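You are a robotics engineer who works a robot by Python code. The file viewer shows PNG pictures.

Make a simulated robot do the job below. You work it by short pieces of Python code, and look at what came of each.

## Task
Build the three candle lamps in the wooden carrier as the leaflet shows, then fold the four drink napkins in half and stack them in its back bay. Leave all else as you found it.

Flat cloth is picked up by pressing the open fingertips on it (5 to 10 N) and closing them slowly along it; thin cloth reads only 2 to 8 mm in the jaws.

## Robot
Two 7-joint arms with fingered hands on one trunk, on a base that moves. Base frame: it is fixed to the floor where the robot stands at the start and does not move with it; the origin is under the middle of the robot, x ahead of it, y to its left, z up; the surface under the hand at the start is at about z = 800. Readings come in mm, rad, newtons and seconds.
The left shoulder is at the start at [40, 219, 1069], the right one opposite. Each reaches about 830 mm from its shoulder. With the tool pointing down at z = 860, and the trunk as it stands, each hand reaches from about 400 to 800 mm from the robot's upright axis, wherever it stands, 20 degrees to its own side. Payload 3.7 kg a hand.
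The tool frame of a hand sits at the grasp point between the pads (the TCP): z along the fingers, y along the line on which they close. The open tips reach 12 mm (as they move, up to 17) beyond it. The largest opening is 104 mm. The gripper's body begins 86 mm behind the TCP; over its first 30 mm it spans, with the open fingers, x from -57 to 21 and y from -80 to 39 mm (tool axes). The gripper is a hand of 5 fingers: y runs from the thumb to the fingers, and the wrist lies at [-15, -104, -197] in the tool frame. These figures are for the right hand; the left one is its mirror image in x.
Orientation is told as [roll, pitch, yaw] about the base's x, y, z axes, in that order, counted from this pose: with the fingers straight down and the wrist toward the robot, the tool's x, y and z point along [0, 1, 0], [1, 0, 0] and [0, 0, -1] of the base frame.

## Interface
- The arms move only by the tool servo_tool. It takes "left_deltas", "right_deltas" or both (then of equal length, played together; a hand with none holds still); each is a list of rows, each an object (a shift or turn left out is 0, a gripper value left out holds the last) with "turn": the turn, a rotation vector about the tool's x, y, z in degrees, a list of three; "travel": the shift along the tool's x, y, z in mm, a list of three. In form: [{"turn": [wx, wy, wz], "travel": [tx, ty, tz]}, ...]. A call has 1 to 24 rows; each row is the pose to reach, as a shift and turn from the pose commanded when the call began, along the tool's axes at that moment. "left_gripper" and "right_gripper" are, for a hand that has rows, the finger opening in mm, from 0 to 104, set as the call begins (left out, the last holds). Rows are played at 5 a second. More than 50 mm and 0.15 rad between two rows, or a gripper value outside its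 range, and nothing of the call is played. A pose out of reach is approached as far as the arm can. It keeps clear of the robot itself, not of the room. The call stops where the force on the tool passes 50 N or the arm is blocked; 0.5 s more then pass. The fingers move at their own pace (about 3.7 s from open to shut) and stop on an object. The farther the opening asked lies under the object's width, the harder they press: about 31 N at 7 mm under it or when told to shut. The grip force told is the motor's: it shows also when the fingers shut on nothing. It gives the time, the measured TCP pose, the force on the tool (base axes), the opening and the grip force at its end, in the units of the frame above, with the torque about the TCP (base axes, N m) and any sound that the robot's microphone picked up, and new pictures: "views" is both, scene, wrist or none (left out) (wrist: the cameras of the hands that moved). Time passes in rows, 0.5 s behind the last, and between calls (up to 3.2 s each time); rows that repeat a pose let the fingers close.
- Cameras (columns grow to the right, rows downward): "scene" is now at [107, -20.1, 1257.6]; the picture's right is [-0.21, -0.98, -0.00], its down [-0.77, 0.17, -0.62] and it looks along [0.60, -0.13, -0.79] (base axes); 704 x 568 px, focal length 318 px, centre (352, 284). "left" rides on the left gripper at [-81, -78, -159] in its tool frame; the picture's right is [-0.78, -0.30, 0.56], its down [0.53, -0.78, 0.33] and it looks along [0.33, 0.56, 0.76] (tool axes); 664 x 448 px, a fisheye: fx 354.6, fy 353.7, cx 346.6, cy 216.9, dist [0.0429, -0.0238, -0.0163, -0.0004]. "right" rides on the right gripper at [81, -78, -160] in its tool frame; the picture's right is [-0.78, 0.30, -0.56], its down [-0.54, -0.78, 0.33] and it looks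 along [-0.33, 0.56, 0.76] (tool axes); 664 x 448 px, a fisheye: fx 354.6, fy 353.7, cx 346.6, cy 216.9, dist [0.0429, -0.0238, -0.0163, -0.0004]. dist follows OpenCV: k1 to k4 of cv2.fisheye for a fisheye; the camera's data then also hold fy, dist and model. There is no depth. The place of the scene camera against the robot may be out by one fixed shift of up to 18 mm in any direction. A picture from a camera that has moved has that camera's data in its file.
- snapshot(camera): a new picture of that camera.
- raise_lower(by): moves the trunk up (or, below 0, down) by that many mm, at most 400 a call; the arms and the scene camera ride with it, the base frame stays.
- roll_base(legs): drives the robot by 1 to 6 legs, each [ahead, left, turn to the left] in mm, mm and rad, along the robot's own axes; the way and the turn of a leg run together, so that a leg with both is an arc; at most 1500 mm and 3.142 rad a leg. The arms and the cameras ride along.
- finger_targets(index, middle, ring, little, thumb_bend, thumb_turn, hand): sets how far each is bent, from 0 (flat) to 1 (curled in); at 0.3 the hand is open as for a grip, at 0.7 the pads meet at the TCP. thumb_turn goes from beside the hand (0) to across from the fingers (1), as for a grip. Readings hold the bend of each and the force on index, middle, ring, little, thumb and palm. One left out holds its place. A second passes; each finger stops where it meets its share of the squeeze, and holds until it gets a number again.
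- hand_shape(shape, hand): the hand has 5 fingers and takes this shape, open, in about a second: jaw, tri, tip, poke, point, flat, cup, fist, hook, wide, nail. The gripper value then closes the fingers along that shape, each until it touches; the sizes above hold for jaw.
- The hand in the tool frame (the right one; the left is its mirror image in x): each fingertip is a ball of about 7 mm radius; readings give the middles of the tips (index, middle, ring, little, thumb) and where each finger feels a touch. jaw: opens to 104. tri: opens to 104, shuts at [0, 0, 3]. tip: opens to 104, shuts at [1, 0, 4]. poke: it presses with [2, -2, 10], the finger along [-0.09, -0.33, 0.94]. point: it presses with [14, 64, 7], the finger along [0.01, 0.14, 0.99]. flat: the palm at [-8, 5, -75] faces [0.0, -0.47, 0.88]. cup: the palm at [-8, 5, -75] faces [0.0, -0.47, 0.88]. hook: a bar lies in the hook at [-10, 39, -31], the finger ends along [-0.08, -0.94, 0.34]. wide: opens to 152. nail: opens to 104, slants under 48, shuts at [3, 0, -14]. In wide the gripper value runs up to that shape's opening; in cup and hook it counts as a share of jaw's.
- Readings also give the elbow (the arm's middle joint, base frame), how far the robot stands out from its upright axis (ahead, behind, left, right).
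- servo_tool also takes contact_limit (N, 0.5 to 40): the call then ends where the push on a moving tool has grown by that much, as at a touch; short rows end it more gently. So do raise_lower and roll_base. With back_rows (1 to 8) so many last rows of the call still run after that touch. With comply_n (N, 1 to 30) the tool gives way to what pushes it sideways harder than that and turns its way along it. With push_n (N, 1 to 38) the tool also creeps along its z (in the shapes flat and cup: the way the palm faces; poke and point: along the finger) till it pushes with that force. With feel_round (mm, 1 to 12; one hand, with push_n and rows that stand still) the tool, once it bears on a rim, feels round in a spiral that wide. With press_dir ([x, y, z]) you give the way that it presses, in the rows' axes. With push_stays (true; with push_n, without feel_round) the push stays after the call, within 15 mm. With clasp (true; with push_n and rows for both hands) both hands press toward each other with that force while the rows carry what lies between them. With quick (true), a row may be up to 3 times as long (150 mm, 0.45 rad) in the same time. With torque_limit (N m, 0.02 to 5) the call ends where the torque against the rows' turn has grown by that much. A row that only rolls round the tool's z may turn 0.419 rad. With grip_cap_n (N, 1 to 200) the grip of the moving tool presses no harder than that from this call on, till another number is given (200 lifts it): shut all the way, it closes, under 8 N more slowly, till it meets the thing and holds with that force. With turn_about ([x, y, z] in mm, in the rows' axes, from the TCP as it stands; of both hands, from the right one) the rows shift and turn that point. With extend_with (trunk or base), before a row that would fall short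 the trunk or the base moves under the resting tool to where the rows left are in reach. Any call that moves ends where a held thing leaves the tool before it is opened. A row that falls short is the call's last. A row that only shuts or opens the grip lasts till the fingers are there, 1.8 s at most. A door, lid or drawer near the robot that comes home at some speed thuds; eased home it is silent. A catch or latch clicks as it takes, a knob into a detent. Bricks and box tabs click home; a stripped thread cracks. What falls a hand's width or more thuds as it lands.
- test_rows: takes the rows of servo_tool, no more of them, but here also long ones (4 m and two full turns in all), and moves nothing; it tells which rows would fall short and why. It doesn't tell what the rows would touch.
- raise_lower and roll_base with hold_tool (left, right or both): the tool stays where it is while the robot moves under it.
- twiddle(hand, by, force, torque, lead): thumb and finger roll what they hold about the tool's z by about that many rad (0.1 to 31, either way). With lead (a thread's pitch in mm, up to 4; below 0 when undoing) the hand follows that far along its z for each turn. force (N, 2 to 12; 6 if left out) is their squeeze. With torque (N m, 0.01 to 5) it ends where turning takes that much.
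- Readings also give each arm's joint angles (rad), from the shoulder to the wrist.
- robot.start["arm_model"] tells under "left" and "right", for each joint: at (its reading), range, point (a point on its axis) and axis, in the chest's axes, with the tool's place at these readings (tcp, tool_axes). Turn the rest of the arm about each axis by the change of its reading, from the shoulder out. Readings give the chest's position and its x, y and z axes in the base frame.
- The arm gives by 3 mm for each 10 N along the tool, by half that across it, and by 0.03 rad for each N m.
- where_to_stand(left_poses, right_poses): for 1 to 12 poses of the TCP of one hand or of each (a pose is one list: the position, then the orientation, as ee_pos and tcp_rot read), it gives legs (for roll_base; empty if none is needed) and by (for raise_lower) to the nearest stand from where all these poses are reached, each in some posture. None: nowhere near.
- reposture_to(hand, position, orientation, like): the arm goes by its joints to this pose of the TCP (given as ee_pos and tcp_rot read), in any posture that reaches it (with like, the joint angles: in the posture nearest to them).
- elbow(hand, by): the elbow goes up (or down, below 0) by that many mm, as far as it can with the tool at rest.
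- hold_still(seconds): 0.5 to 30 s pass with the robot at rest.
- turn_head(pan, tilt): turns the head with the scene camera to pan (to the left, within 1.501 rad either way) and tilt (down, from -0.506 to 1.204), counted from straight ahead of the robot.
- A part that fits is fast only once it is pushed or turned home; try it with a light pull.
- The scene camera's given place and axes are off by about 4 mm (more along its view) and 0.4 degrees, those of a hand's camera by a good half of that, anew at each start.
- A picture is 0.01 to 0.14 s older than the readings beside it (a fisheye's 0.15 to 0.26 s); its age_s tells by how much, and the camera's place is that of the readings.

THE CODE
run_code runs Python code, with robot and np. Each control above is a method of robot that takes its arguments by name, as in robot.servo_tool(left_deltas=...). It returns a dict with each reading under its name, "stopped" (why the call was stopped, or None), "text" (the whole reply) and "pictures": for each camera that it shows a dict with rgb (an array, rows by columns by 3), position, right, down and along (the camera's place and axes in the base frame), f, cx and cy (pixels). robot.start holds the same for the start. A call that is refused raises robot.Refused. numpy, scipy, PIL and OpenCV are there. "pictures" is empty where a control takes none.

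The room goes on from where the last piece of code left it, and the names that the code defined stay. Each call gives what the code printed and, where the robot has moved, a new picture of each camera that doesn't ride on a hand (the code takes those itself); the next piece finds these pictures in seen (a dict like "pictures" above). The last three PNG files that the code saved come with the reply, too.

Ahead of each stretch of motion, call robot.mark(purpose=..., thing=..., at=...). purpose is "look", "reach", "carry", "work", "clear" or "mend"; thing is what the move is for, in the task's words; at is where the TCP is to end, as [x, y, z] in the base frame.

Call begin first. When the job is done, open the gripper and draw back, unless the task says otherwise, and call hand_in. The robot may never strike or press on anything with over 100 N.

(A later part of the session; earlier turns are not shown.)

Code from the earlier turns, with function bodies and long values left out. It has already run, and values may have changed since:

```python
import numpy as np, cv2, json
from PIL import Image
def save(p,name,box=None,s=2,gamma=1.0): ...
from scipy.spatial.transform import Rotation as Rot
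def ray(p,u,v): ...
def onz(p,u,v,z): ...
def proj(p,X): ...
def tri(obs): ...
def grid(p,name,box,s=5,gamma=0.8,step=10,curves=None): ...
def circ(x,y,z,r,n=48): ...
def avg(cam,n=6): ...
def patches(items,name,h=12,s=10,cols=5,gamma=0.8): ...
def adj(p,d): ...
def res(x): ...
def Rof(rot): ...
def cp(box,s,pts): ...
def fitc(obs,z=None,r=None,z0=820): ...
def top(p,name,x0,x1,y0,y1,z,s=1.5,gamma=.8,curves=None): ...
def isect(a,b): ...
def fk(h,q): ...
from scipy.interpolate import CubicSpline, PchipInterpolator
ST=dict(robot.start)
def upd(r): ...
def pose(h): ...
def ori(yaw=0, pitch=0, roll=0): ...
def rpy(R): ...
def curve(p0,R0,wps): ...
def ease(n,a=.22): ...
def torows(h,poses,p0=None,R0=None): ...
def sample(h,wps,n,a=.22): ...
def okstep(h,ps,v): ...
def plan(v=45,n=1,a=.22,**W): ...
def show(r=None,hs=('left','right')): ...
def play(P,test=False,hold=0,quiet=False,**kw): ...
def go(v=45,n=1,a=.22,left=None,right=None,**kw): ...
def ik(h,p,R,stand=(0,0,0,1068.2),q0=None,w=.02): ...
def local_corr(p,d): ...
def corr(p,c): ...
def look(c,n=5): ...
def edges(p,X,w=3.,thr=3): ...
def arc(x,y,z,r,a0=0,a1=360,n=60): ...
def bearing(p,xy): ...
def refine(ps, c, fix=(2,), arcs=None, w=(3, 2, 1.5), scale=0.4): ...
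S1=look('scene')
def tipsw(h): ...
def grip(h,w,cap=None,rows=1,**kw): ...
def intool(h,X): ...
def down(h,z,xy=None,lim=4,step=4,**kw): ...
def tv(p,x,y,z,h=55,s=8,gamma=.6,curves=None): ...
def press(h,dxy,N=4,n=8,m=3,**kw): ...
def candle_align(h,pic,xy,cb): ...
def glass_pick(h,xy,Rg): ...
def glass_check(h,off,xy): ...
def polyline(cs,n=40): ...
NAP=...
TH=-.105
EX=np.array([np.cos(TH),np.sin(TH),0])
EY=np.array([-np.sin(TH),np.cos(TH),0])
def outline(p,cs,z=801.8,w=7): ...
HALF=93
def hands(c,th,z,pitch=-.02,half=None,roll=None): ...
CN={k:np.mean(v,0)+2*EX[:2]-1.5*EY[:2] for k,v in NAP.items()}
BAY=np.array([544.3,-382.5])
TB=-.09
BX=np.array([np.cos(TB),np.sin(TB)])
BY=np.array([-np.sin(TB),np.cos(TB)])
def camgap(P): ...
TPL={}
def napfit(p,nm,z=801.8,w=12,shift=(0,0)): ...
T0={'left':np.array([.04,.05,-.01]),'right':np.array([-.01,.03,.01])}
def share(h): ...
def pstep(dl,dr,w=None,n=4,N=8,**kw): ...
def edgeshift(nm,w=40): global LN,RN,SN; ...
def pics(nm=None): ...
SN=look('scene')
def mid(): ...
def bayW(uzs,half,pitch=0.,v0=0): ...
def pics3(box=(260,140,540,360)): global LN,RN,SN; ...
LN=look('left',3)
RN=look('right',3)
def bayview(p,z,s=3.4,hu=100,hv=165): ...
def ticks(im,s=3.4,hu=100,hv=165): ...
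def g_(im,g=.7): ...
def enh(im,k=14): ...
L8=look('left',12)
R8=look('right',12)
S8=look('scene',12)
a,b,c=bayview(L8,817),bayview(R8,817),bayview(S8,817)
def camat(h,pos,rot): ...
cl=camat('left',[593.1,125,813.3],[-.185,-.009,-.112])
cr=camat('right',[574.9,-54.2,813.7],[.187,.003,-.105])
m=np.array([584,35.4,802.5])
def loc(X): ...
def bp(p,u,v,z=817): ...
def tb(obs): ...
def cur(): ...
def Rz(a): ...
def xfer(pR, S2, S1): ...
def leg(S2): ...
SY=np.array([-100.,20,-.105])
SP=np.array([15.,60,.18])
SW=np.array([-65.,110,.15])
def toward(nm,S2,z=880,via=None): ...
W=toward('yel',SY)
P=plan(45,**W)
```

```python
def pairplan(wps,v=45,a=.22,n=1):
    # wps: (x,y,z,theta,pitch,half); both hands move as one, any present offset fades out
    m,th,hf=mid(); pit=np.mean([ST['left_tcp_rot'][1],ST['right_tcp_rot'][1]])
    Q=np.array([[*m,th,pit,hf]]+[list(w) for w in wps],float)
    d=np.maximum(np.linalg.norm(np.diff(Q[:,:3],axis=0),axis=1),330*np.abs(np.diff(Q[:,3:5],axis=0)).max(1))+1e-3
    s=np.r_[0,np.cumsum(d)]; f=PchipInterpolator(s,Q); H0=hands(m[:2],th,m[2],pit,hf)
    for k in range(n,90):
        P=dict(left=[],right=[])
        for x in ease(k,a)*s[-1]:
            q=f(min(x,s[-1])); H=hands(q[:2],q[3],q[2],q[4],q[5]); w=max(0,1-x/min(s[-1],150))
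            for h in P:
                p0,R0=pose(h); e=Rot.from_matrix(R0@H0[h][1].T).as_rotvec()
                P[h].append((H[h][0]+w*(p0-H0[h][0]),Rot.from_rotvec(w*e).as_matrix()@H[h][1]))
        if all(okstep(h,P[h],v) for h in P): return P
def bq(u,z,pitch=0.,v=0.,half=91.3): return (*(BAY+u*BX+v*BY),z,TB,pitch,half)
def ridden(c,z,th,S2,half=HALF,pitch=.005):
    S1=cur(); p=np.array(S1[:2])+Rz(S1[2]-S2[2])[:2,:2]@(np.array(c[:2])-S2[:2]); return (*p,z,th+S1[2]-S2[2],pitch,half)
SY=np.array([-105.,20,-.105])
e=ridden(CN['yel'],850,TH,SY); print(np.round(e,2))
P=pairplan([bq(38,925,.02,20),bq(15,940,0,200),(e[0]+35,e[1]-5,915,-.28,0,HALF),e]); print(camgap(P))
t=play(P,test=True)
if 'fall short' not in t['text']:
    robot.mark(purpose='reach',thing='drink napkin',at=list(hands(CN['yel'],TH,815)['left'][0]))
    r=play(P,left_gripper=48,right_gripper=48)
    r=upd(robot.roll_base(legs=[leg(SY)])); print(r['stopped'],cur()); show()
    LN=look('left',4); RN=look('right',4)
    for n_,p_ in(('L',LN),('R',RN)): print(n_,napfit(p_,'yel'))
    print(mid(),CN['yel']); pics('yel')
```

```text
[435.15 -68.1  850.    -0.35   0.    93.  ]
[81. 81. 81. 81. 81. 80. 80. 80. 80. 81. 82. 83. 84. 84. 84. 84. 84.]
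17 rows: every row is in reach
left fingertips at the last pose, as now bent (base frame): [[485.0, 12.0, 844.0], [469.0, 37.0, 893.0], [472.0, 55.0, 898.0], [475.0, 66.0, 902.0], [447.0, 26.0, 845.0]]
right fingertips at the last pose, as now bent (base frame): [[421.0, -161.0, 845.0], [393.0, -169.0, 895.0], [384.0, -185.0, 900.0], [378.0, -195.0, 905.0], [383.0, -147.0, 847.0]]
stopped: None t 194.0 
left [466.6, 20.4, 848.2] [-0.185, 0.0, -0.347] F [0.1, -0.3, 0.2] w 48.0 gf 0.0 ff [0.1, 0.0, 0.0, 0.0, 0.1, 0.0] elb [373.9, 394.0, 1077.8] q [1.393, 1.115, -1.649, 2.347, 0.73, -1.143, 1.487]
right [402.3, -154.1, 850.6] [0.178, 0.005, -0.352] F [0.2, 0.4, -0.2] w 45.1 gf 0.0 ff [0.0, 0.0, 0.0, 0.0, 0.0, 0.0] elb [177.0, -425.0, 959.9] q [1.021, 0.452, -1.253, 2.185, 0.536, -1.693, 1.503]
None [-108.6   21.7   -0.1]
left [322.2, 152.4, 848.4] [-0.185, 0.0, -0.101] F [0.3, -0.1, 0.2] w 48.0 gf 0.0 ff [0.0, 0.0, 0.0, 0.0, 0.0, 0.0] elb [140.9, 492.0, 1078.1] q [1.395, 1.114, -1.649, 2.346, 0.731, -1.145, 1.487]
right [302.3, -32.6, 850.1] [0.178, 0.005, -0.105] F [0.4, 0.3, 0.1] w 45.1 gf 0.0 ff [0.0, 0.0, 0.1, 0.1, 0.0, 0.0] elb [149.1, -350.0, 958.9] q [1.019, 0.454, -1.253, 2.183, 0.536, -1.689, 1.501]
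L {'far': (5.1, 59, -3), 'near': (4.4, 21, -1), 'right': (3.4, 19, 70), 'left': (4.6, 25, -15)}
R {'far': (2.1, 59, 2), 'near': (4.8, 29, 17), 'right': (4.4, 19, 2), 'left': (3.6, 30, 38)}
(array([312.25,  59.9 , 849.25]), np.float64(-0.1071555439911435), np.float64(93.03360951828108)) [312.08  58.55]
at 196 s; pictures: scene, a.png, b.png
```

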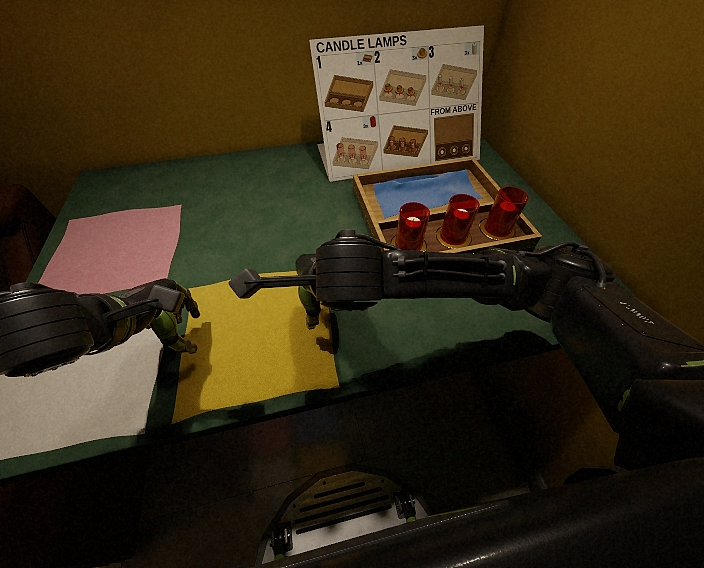

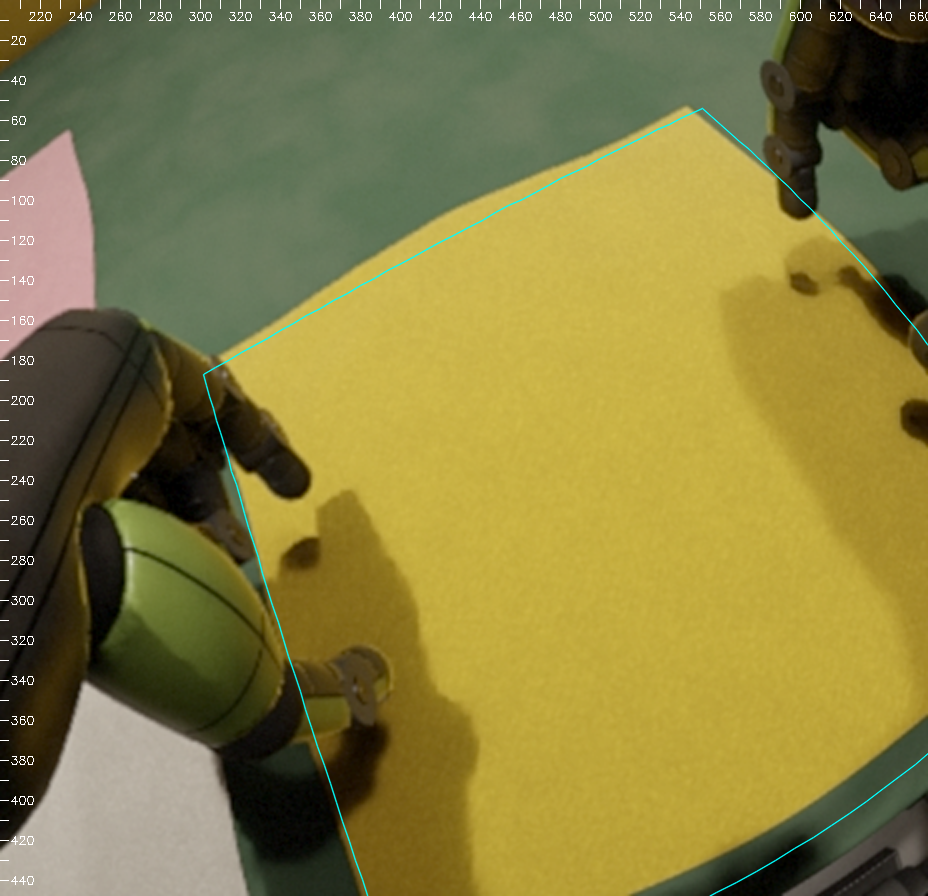

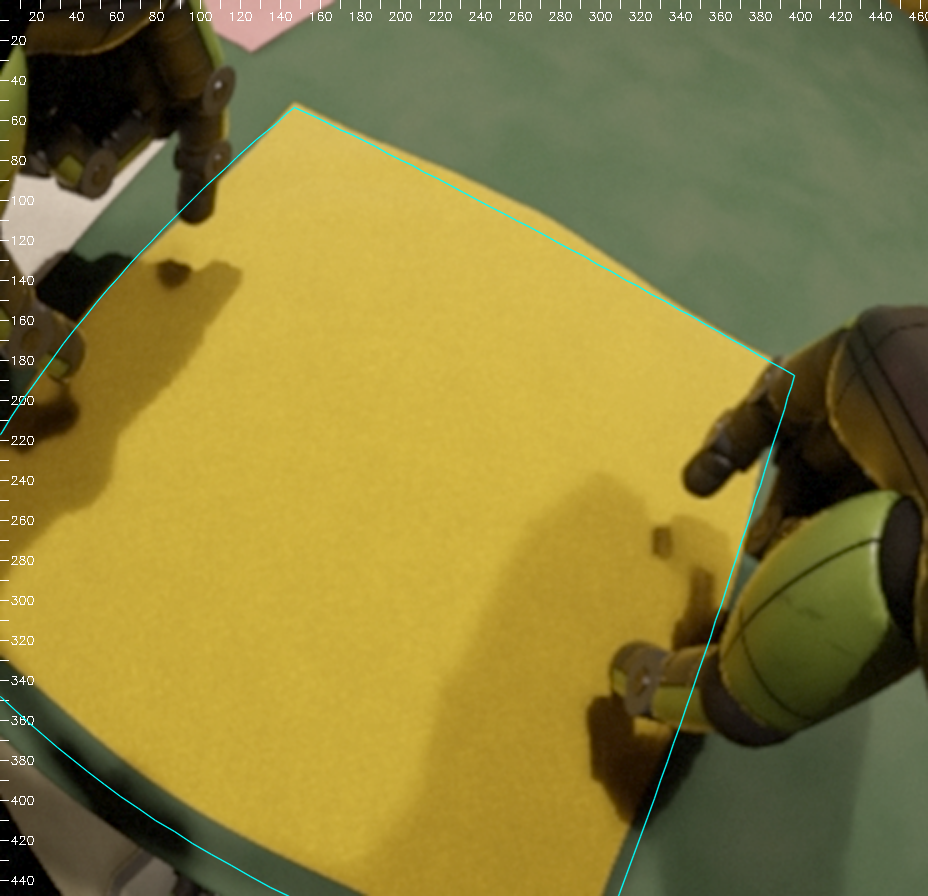

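```python
def touch(nm,dl,dr,dv,pl=.004,pr=.008,z=820):
    c=CN[nm]+dv*EY[:2]; HL=hands(c+dl*EX[:2],TH,z,pl,HALF+2)['left']; HR=hands(c+dr*EX[:2],TH,z,pr,HALF+2)['right']
    robot.mark(purpose='reach',thing='drink napkin',at=[HL[0][0],HL[0][1],815])
    r=go(v=10,left=[HL],right=[HR])
    for h in T0: T0[h]=np.array(ST[h+'_wrist_torque'])
    print(T0,[ST[h+'_fingertips'][i] for h in T0 for i in(0,4)])
    return pstep(0,0,n=6)
r=touch('yel',4.6,4.2,4)
```

```text
stopped: None t 197.0 
left [326.9, 156.5, 819.7] [-0.183, 0.002, -0.101] F [0.2, -0.1, 0.3] w 48.0 gf 0.0 ff [0.0, 0.0, 0.1, 0.0, 0.0, 0.0] elb [139.0, 491.9, 1067.0] q [1.321, 1.11, -1.674, 2.299, 0.642, -1.087, 1.496]
right [306.5, -32.8, 820.1] [0.178, 0.005, -0.105] F [0.1, 0.2, 0.2] w 45.1 gf 0.1 ff [0.1, 0.0, 0.0, 0.0, 0.1, 0.0] elb [138.9, -352.0, 946.1] q [0.965, 0.464, -1.292, 2.142, 0.464, -1.618, 1.494]
{'left': array([ 0.02,  0.03, -0.01]), 'right': array([-0.05,  0.03, -0.01])} [[0.0, 31.0, 4.1], [-0.6, -31.8, 2.9], [-0.4, 30.9, 5.0], [-0.3, -32.7, 3.5]]
t 198.7 None
  left [326.6, 154.6, 814.5] [-0.183, -0.004, -0.101] F [0.1, 2.2, 9.3] T [0.09, 0.19, 0.0] w 46.2 share [ 0.78 -0.1 ] tips [0.0, 31.0, 4.1] [-0.6, -31.8, 2.9] 0.7 2.6
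  right [306.7, -31.0, 814.5] [0.178, -0.003, -0.106] F [-0.1, -0.8, 7.1] T [-0.07, -0.06, -0.01] w 47.1 share [ 0.29 -0.  ] tips [-0.7, 31.2, 4.1] [-0.3, -32.7, 3.5] 0.0 1.8
at 199 s; pictures: scene
```

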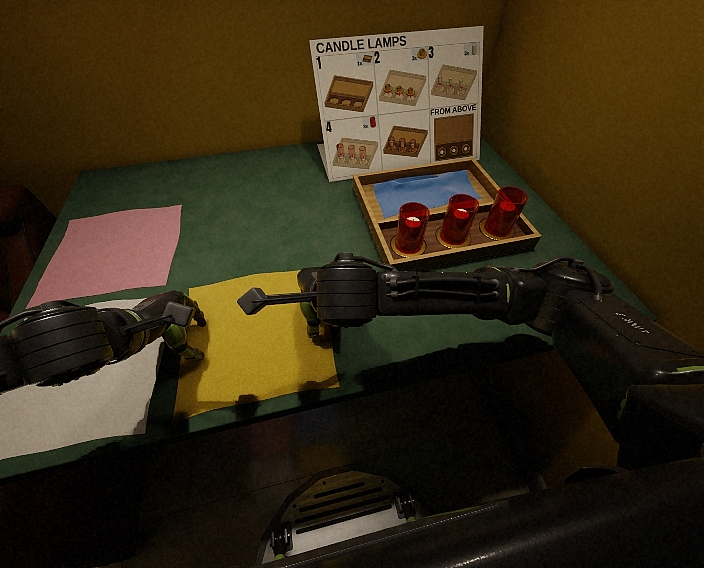

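```python
robot.mark(purpose='work',thing='drink napkin',at=ST['left_ee_pos'])
r=pstep(.006,-.004,w=0,n=9,grip_cap_n=15)
edgeshift('yel',w=50); pics('yel')
```

```text
t 201.0 None
  left [326.5, 154.5, 811.6] [-0.183, 0.003, -0.1] F [0.1, 1.8, 8.2] T [0.02, -0.07, 0.03] w 15.6 share [-0.19 -0.1 ] tips [-1.5, 9.6, 2.0] [-1.6, -4.4, -0.2] 1.9 0.0
  right [308.0, -30.8, 814.6] [0.178, -0.009, -0.107] F [1.1, -0.7, 7.1] T [-0.11, -0.2, -0.05] w 27.7 share [-0.06  1.2 ] tips [-0.8, 28.7, 4.0] [1.5, -13.2, 3.5] 0.0 0.0
L {'far': (-7.1, 14, -6), 'near': (8.7, 8, -3)}
R {'far': (-9.8, 13, 1), 'near': (9.2, 9, 13)}
S {'far': (-14.1, 9, 24), 'near': (6.0, 45, -1)}
at 201 s; pictures: scene, a.png, b.png
```

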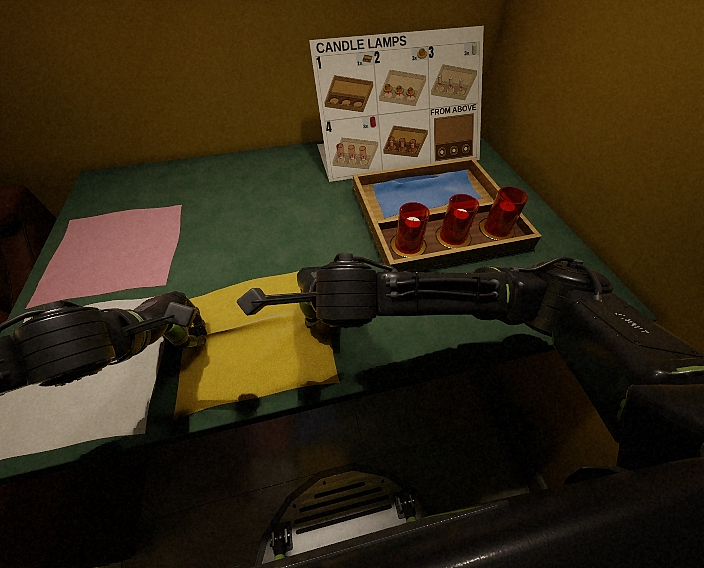

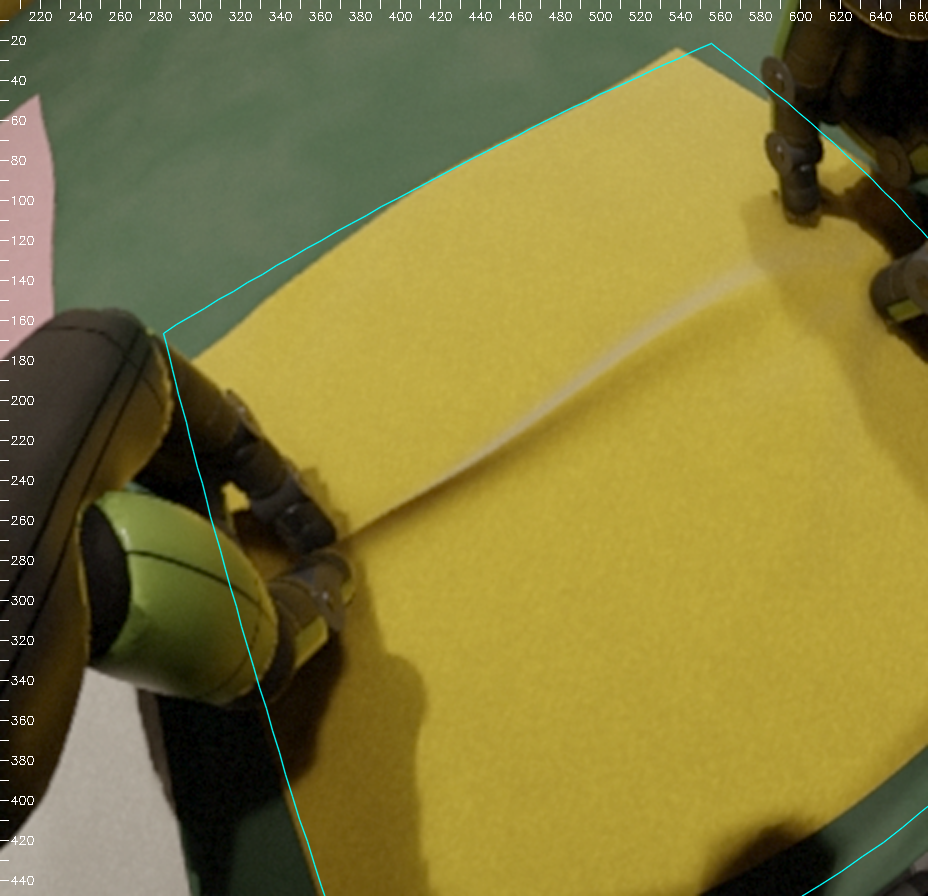

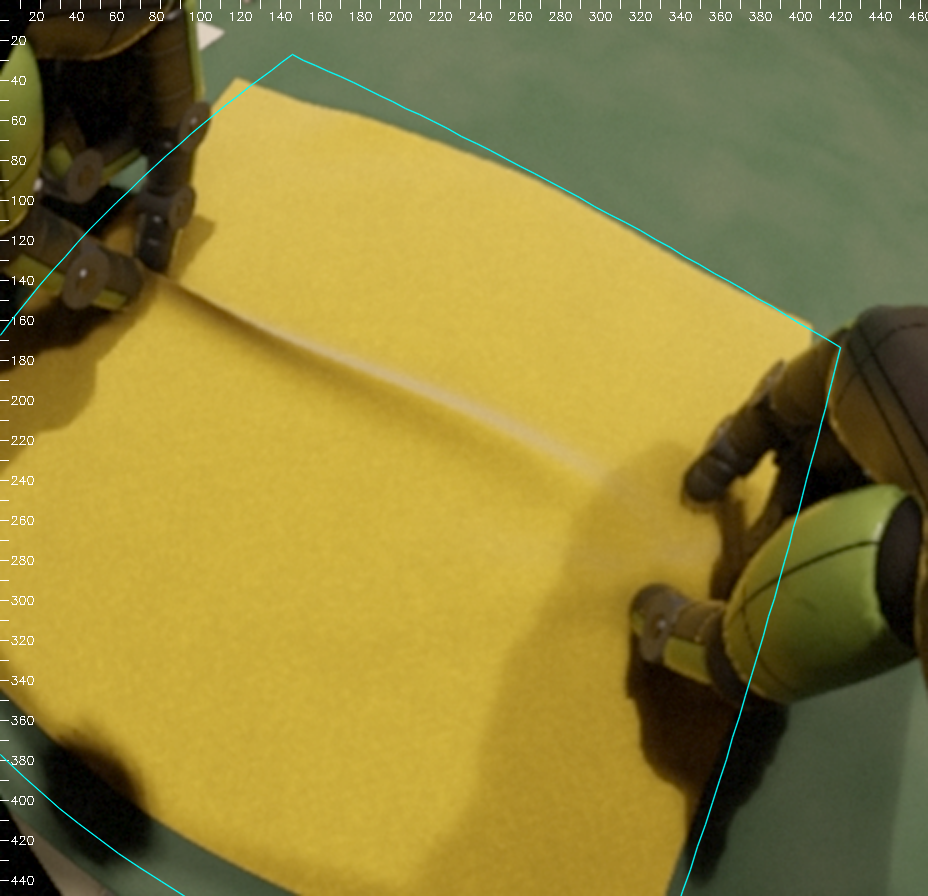

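```python
print(r['text'])
r2=robot.snapshot(camera='right'); print(r2['text'])
c=np.r_[np.mean(NAP['yel'],0),802]+4.4*EX+4*EY
def locn(X): return ((X-c)@EX).round(1),((X-c)@EY).round(1)
print('far-left',locn(onz(RN,118,39,802)),'far-right',locn(onz(LN,538,24,802)),locn(onz(RN,405,162,802)),'near L/R',locn(onz(SN,175.5,417,802)),locn(onz(SN,340,382,802)))
grid(SN,'c.png',(140,240,380,440),5,gamma=.7,curves=polyline(NAP['yel']))
```

```text
time: 201.0
left_ee_pos: [326.5, 154.5, 811.6]
left_tcp_rot: [-0.183, 0.003, -0.1]
left_force: [0.1, 1.8, 8.2]
left_mean force: [1.36, 0.22, 5.86]
left_wrist_torque: [0.02, -0.07, 0.03]
left_gripper_width: 15.6
left_grip_force: 14.8
left_shape: tip
left_bend: [0.7, 0.99, 1.0, 1.0, 0.67, 1.0]
left_finger forces: [1.9, 0.0, 0.1, 0.0, 0.0, 0.0]
left_fingertips: [[-1.5, 9.6, 2.0], [9.1, -3.9, -56.0], [25.1, -6.9, -63.3], [35.9, -6.9, -69.0], [-1.6, -4.4, -0.2]]
left_touch: [[2.9, 9.2, 9.0], -, -, -, -]
left_joint angles: [1.295, 1.094, -1.674, 2.285, 0.618, -1.084, 1.506]
left_elbow: [142.1, 489.2, 1062.1]
right_ee_pos: [308.0, -30.8, 814.6]
right_tcp_rot: [0.178, -0.009, -0.107]
right_force: [1.1, -0.7, 7.1]
right_mean force: [1.0, 0.15, 7.91]
right_wrist_torque: [-0.11, -0.2, -0.05]
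right_gripper_width: 27.7
right_grip_force: 0.0
right_shape: tip
right_bend: [0.52, 0.93, 0.95, 0.96, 0.66, 1.0]
right_finger forces: [0.0, 0.0, 0.1, 0.2, 0.0, 0.1]
right_fingertips: [[-0.8, 28.7, 4.0], [-8.1, -4.2, -46.8], [-24.9, -7.2, -55.6], [-35.8, -8.5, -61.3], [1.5, -13.2, 3.5]]
right_joint angles: [0.953, 0.461, -1.304, 2.131, 0.431, -1.602, 1.497]
right_elbow: [137.9, -350.0, 942.0]
left joints allow a turn about the tool's z of: [0.698, -1.745]
right joints allow a turn about the tool's z of: [1.571, -4.189]
trunk travel left (down, up): [-345.0, 126.0]
robot x, y, heading: [-108.6, 21.7, -0.102]
stands out: [460.0, 380.0, 560.0, 410.0]
chest position: [-105.7, 21.5, 1107.3]
chest axes: [[0.9943, -0.1062, -0.0001], [0.1062, 0.9943, -0.0008], [0.0002, 0.0008, 1.0]]
head pan, tilt: [-0.216, 0.906]
taken
far-left (np.float64(96.8), np.float64(128.4)) far-right (np.float64(127.3), np.float64(-116.1)) (np.float64(124.5), np.float64(-115.9)) near L/R (np.float64(-123.6), np.float64(116.6)) (np.float64(-124.3), np.float64(-129.6))
at 201 s; pictures: c.png
```

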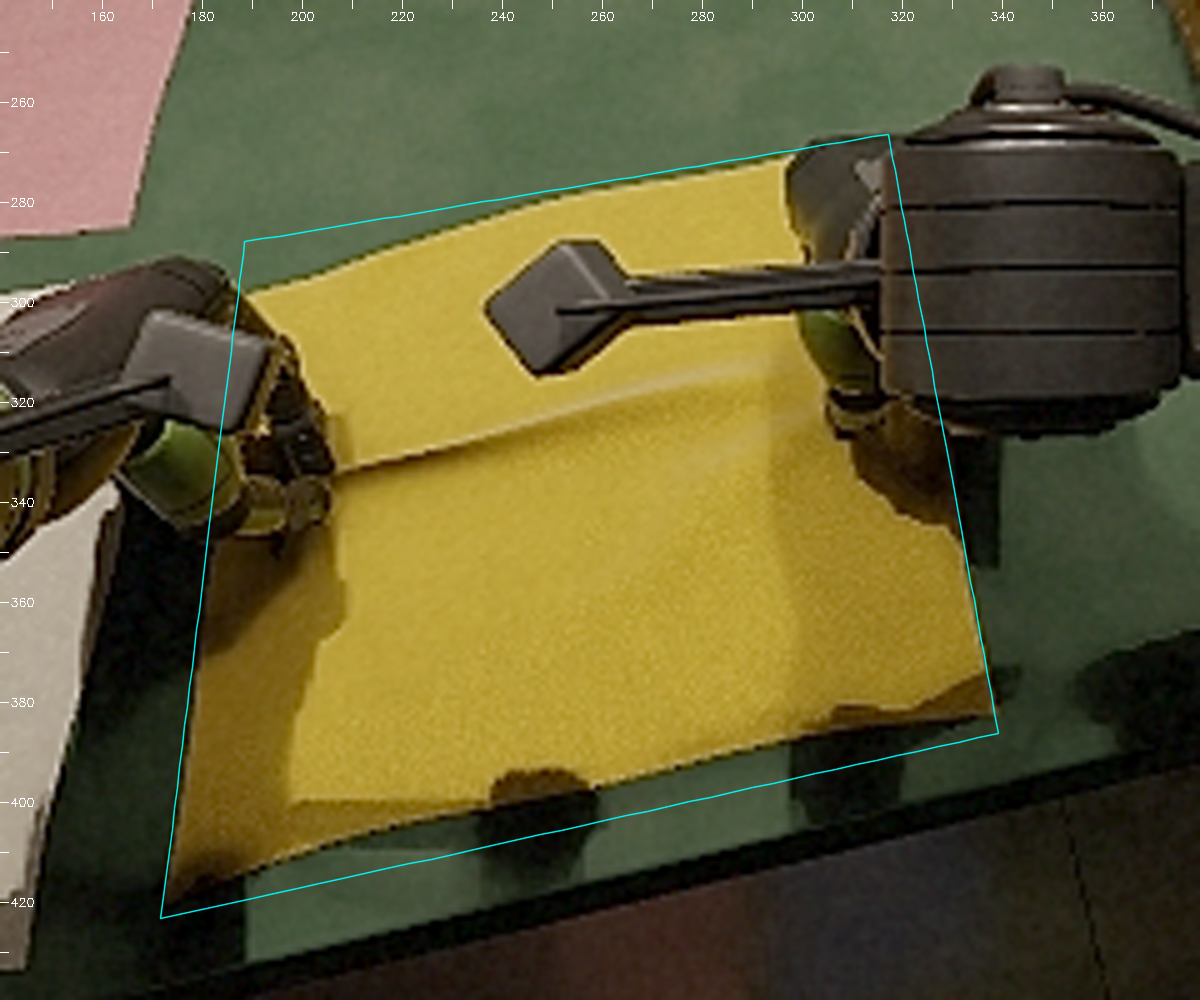

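```python
robot.mark(purpose='mend',thing='drink napkin',at=[320,157,815])
c_=CN['yel']+4*EY[:2]
HL=hands(c_-2.6*EX[:2],TH,820,.002,HALF+2)['left']; HR=hands(c_+3.4*EX[:2],TH,820,-.001,HALF+2)['right']
pl,Rl=pose('left'); pr,Rr_=pose('right')
P=dict(left=[(pl+[0,0,1],Rl)]*2+[(pl+[0,0,5],Rl),(np.r_[pl[:2],821],Rl)]+[HL]*5,right=[(pr+[0,0,3],Rr_)]+[HR]*8)
r=play(P,left_gripper=54,right_gripper=56)
for h in T0: T0[h]=np.array(ST[h+'_wrist_torque'])
print(T0,[ST[h+'_fingertips'][i] for h in T0 for i in(0,4)])
r=pstep(0,0,n=6,N=9)
LN=look('left',3); RN=look('right',3); pics('yel')
```

```text
stopped: None t 203.0 
left [319.9, 156.4, 816.2] [-0.175, 0.009, -0.11] F [0.2, -0.2, 0.5] w 55.0 gf 0.1 ff [0.0, 0.1, 0.1, 0.1, 0.0, 0.1] elb [138.1, 491.7, 1063.8] q [1.304, 1.11, -1.669, 2.314, 0.632, -1.101, 1.494]
right [304.3, -32.4, 816.4] [0.178, 0.01, -0.106] F [0.0, 0.2, -0.1] w 56.3 gf 0.0 ff [0.0, 0.0, 0.0, 0.0, 0.0, 0.0] elb [136.9, -352.1, 942.9] q [0.953, 0.466, -1.293, 2.142, 0.457, -1.614, 1.494]
{'left': array([0.06, 0.05, 0.  ]), 'right': array([-0.02,  0.  , -0.01])} [[-0.5, 35.4, 3.7], [-0.7, -34.7, 2.8], [0.2, 36.2, 4.0], [0.1, -36.5, 2.5]]
t 204.7 None
  left [320.1, 156.3, 813.9] [-0.175, 0.0, -0.106] F [1.6, 2.1, 8.9] T [0.07, 0.0, 0.06] w 54.3 share [0.44 1.4 ] tips [0.1, 34.0, 4.3] [-0.7, -34.7, 2.8] 1.3 0.5
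  right [304.9, -31.2, 814.3] [0.18, -0.007, -0.108] F [0.7, -1.1, 9.3] T [-0.12, -0.23, -0.08] w 57.0 share [0.14 0.8 ] tips [0.3, 34.8, 4.4] [0.1, -36.5, 2.5] 1.1 0.9
at 205 s; pictures: scene, a.png, b.png
```

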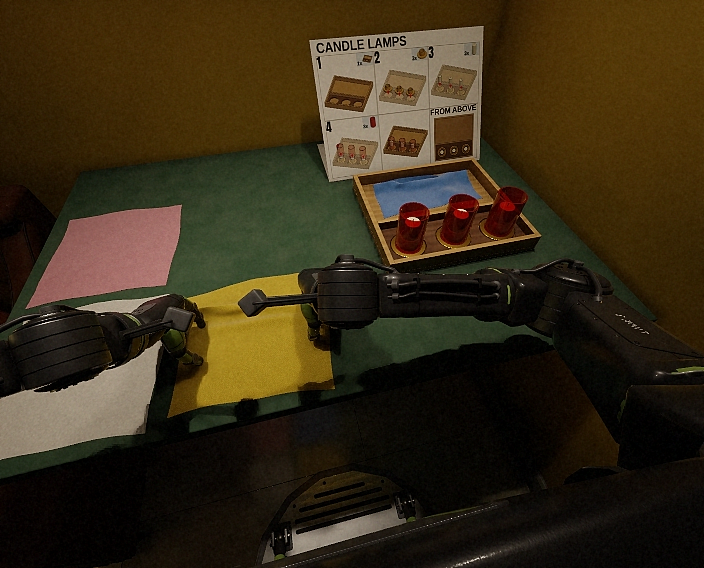

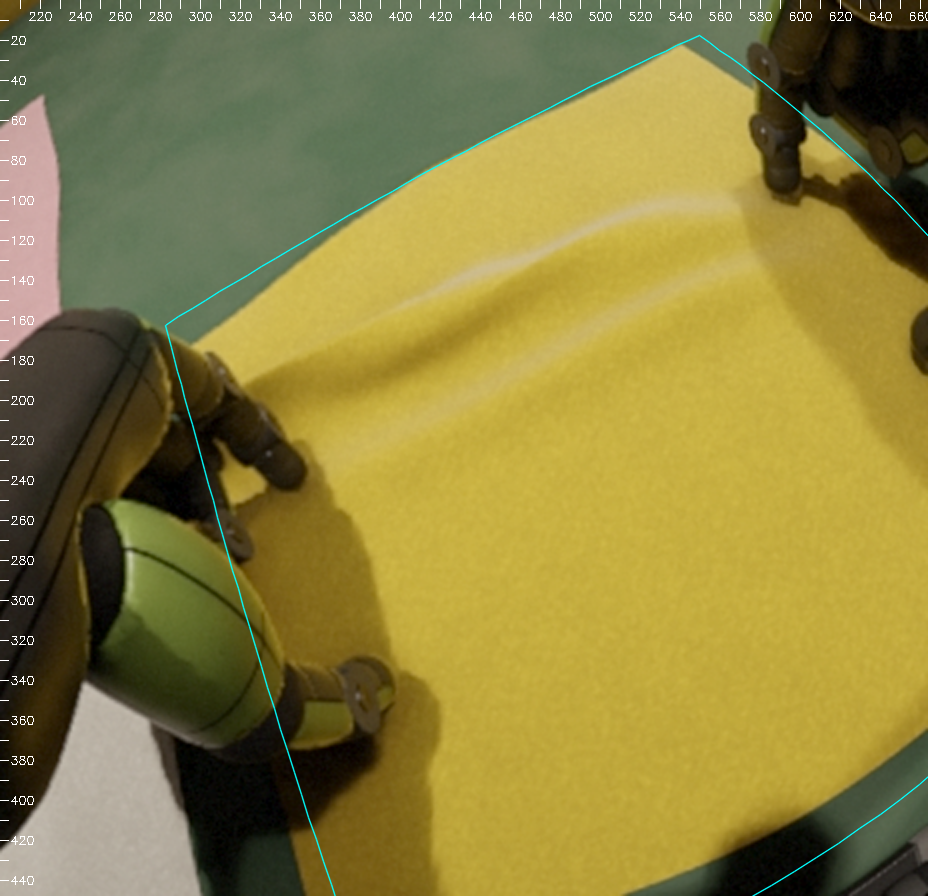

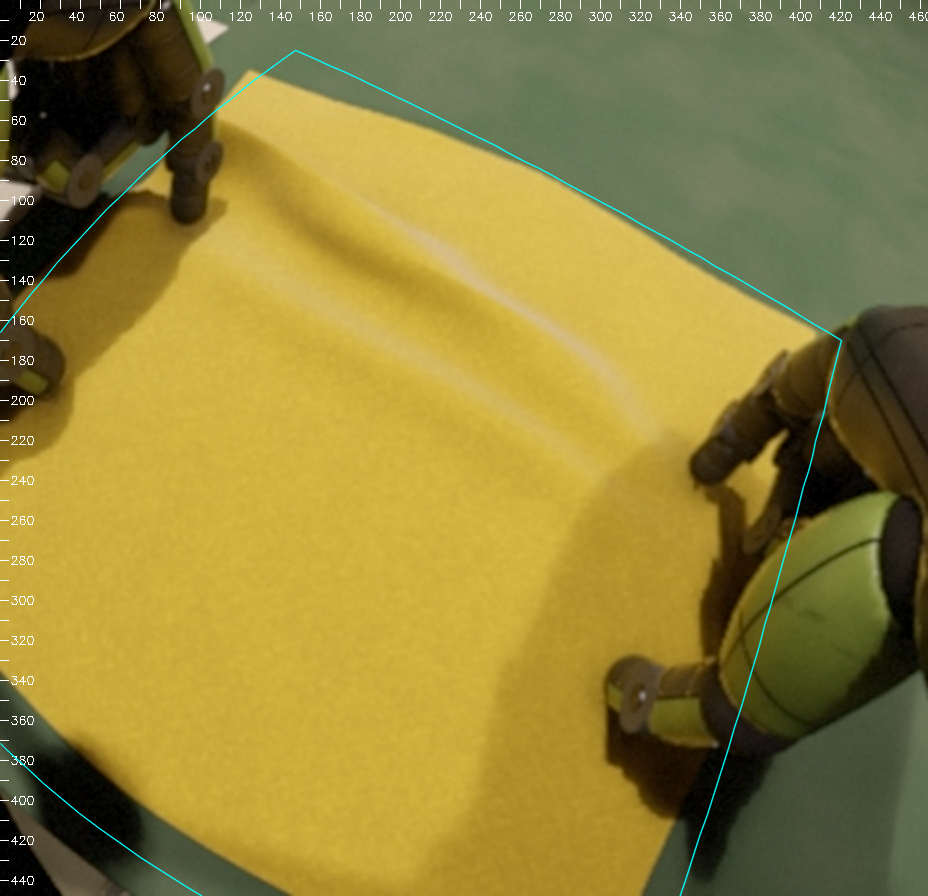

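```python
SN=look('scene',4)
for n_,p_ in(('L',LN),('R',RN),('S',SN)): print(n_,napfit(p_,'yel',w=14))
c0=np.r_[np.mean(NAP['yel'],0),802]
for h in T0: print(h,((pose(h)[0]-c0)@EX).round(1),((pose(h)[0]-c0)@EY).round(1))
for n_,p_ in(('L',LN),('R',RN),('S',SN)):
    s=np.arange(-118,119,4.); X=c0+np.interp(s,TPL[3][:,1],TPL[3][:,0])[:,None]*EX+s[:,None]*EY; E=edges(p_,X,10 if n_!='S' else 6,thr=8)
    Q=np.array([onz(p_,a,b,801.8) for a,b in E])-c0; q=np.c_[Q@EX,Q@EY]; d=q[:,0]-np.interp(q[:,1],TPL[3][:,1],TPL[3][:,0]); print(n_,np.c_[q[::4,1],d[::4]].round(1).tolist())
grid(SN,'c.png',(140,240,380,440),5,gamma=.7,curves=polyline(NAP['yel']))
```

```text
L {'far': (-7.3, 20, 9), 'near': (6.5, 15, 7), 'right': (8.5, 9, 92), 'left': (8.3, 11, 71)}
R {'far': (-9.7, 21, 12), 'near': (7.4, 14, 6), 'right': (-7.1, 8, -29), 'left': (6.5, 7, 32)}
S {'far': (-11.3, 17, -20), 'near': (9.5, 19, 57), 'right': (6.5, 16, -79), 'left': (4.9, 16, -47)}
left -0.3 96.6
right 4.3 -91.5
L [[18.2, 2.2], [34.1, 2.2]]
R [[6.0, 0.2], [26.6, -1.8], [48.0, 5.0]]
S [[-118.0, 2.5], [-101.7, -2.7], [-82.0, -1.1], [-66.0, -0.3], [-49.8, 1.3], [-33.4, 2.9], [-17.4, 3.6], [-1.3, 4.0], [14.8, 4.7], [30.8, 4.3], [47.3, 5.9], [63.8, 6.7], [81.1, 8.9]]
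at 205 s; pictures: c.png
```

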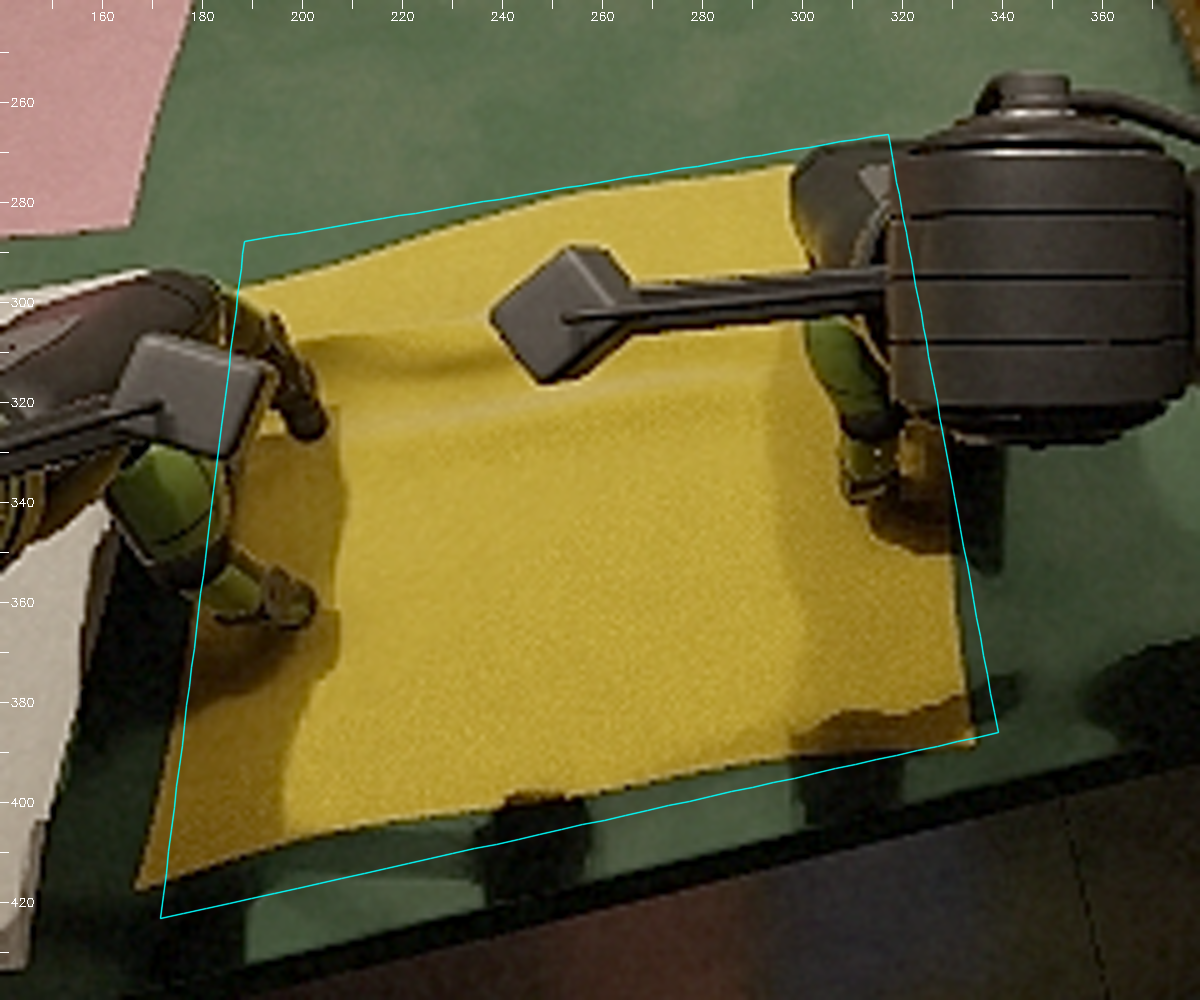

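```python
r=pstep(.002,-.011,n=3,N=9)
if .45<share('right')[0]<.95:
    robot.mark(purpose='work',thing='drink napkin',at=ST['left_ee_pos'])
    r=pstep(0,-.002,w=30,n=6,N=9,grip_cap_n=15)
edgeshift('yel',w=45); pics('yel'); grid(SN,'c.png',(140,240,380,440),4,gamma=.7,curves=polyline(NAP['yel']))
```

```text
t 205.8 None
  left [321.0, 156.8, 814.1] [-0.173, -0.005, -0.103] F [0.3, 3.6, 8.0] T [0.01, -0.21, 0.12] w 54.1 share [-0.01 -0.1 ] tips [-0.6, 32.5, 4.1] [1.2, -35.6, 3.5] 3.0 0.0
  right [305.3, -31.7, 814.5] [0.183, 0.0, -0.112] F [0.8, -1.0, 10.0] T [-0.09, 0.15, -0.05] w 58.7 share [0.71 0.9 ] tips [0.3, 34.8, 4.4] [-0.5, -35.7, 4.0] 0.0 6.1
t 207.5 None
  left [319.1, 154.7, 812.3] [-0.176, 0.003, -0.11] F [-0.7, 1.2, 10.9] T [0.01, 0.04, -0.03] w 16.7 share [ 0.36 -0.8 ] tips [-1.3, 9.1, 2.1] [-0.5, -9.8, 0.4] 0.3 1.1
  right [303.8, -30.6, 811.6] [0.185, -0.001, -0.108] F [-0.4, 0.3, 9.0] T [-0.05, 0.09, 0.0] w 18.5 share [ 0.94 -0.4 ] tips [2.0, 7.5, 1.2] [1.1, -10.2, 0.1] 0.0 3.5
L {'far': (-11.5, 45, 31), 'near': (-19.9, 4, -4)}
R {'far': (-13.8, 42, 33), 'near': (-17.2, 5, 15)}
S {'far': (-17.2, 47, 23), 'near': (18.3, 12, -84)}
at 208 s; pictures: scene, a.png, b.png, c.png
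```

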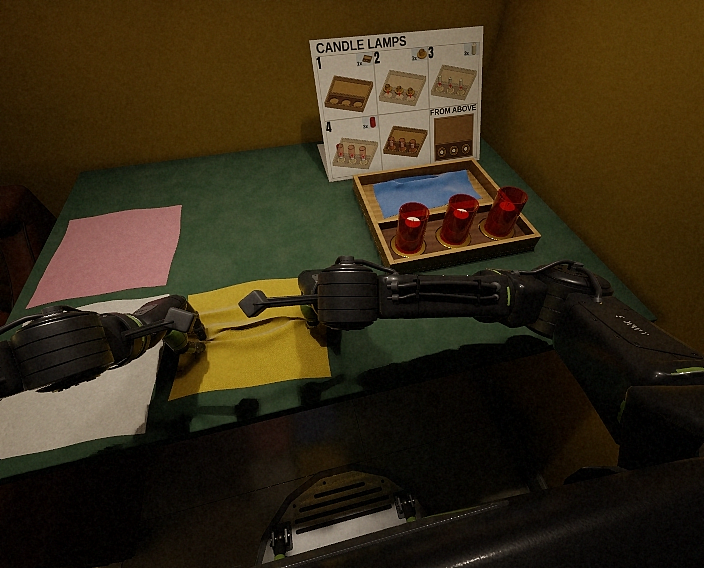

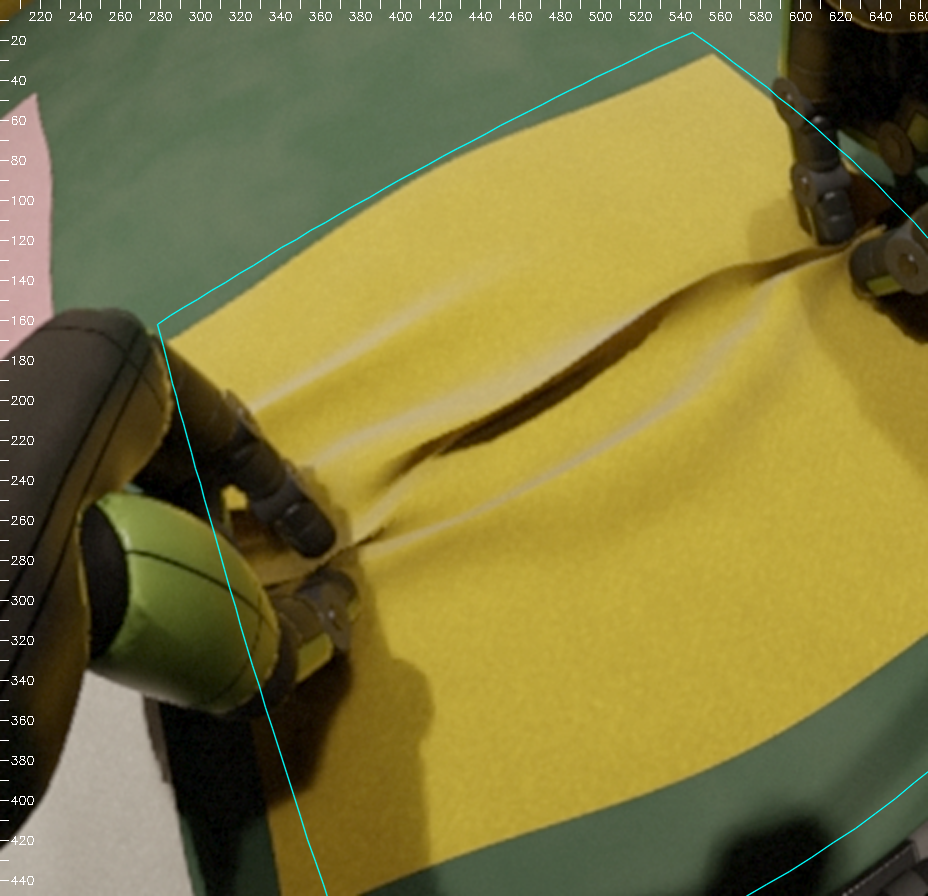

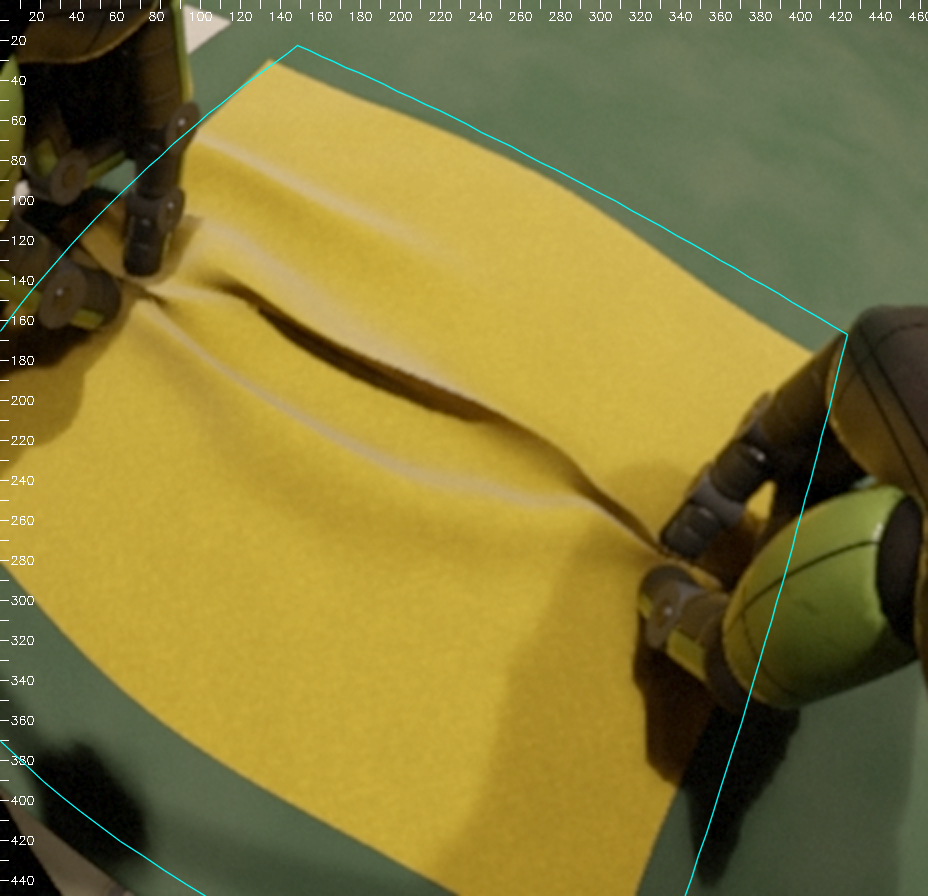

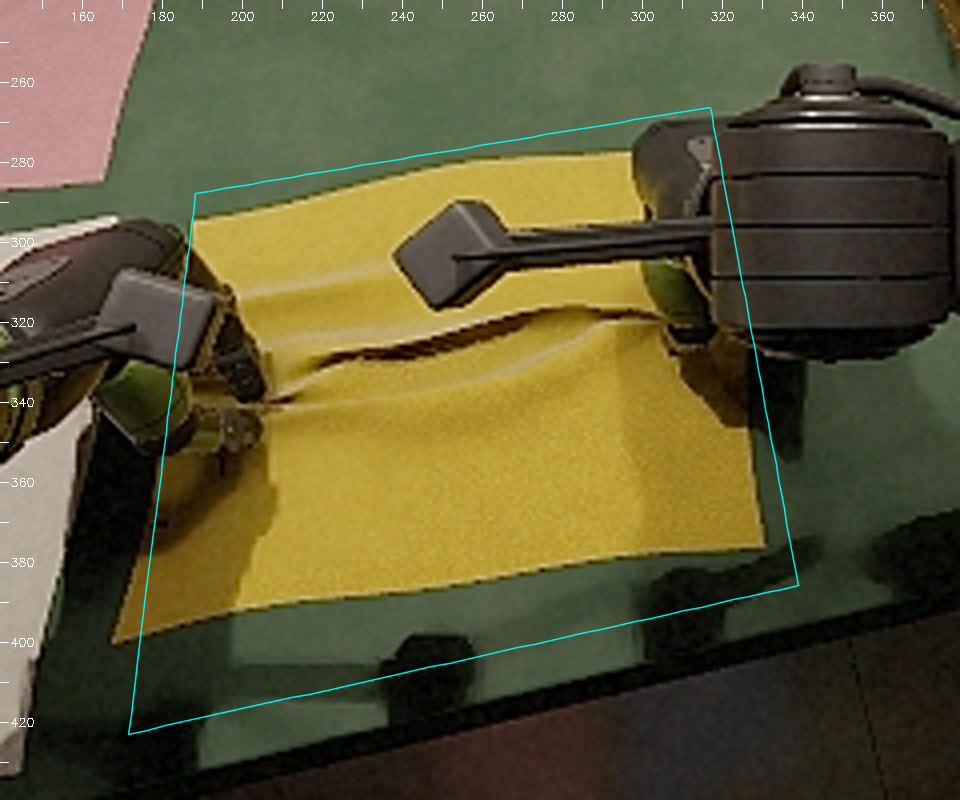

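```python
def corners(pts):
    for nm,p_,u,v in pts:
        X=onz(p_,u,v,802)-c0; print(nm,(X@EX).round(1),(X@EY).round(1),end=' | ')
    print()
corners([('farL',RN,134.5,30),('farR',LN,556,27),('nearL',SN,167.5,400.5),('nearR',SN,330.5,376.5)])
robot.mark(purpose='mend',thing='drink napkin',at=ST['left_ee_pos'])
r=upd(robot.servo_tool(left_deltas=[{}]*8,right_deltas=[{}]*8,push_n=5,left_gripper=56,right_gripper=0,grip_cap_n=15)); show(r)
print([ST[h+'_fingertips'][i] for h in T0 for i in(0,4)])
edgeshift('yel',w=30); pics('yel'); grid(SN,'c.png',(140,240,380,440),4,gamma=.7,curves=polyline(NAP['yel']))
```

```text
farL 111.6 126.8 | farR 109.2 -122.4 | nearL -91.7 135.3 | nearR -108.3 -112.8 | 
stopped: None t 210.8 
left [319.9, 156.2, 814.0] [-0.176, 0.004, -0.111] F [0.8, -0.3, 4.3] w 61.2 gf 0.1 ff [1.4, 0.0, 0.0, 0.0, 0.1, 0.0] elb [138.0, 492.0, 1061.8] q [1.29, 1.108, -1.665, 2.311, 0.62, -1.094, 1.494]
right [304.3, -29.5, 812.7] [0.187, 0.0, -0.108] F [-0.3, 2.9, 6.1] w 6.2 gf 15.2 ff [0.0, 0.0, 0.0, 0.1, 0.0, 0.0] elb [135.1, -350.9, 939.0] q [0.939, 0.463, -1.299, 2.138, 0.429, -1.602, 1.501]
[[0.5, 38.9, 4.1], [-0.2, -35.9, 2.8], [4.1, 2.8, 2.1], [-3.5, -7.8, 1.3]]
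L {'far': (-11.1, 31, 54), 'near': (-17.2, 7, -6)}
R {'far': (-13.5, 30, 56), 'near': (-17.4, 8, 23)}
S {'far': (-16.2, 33, 51), 'near': (20.8, 8, -94)}
at 211 s; pictures: scene, a.png, b.png, c.png
```

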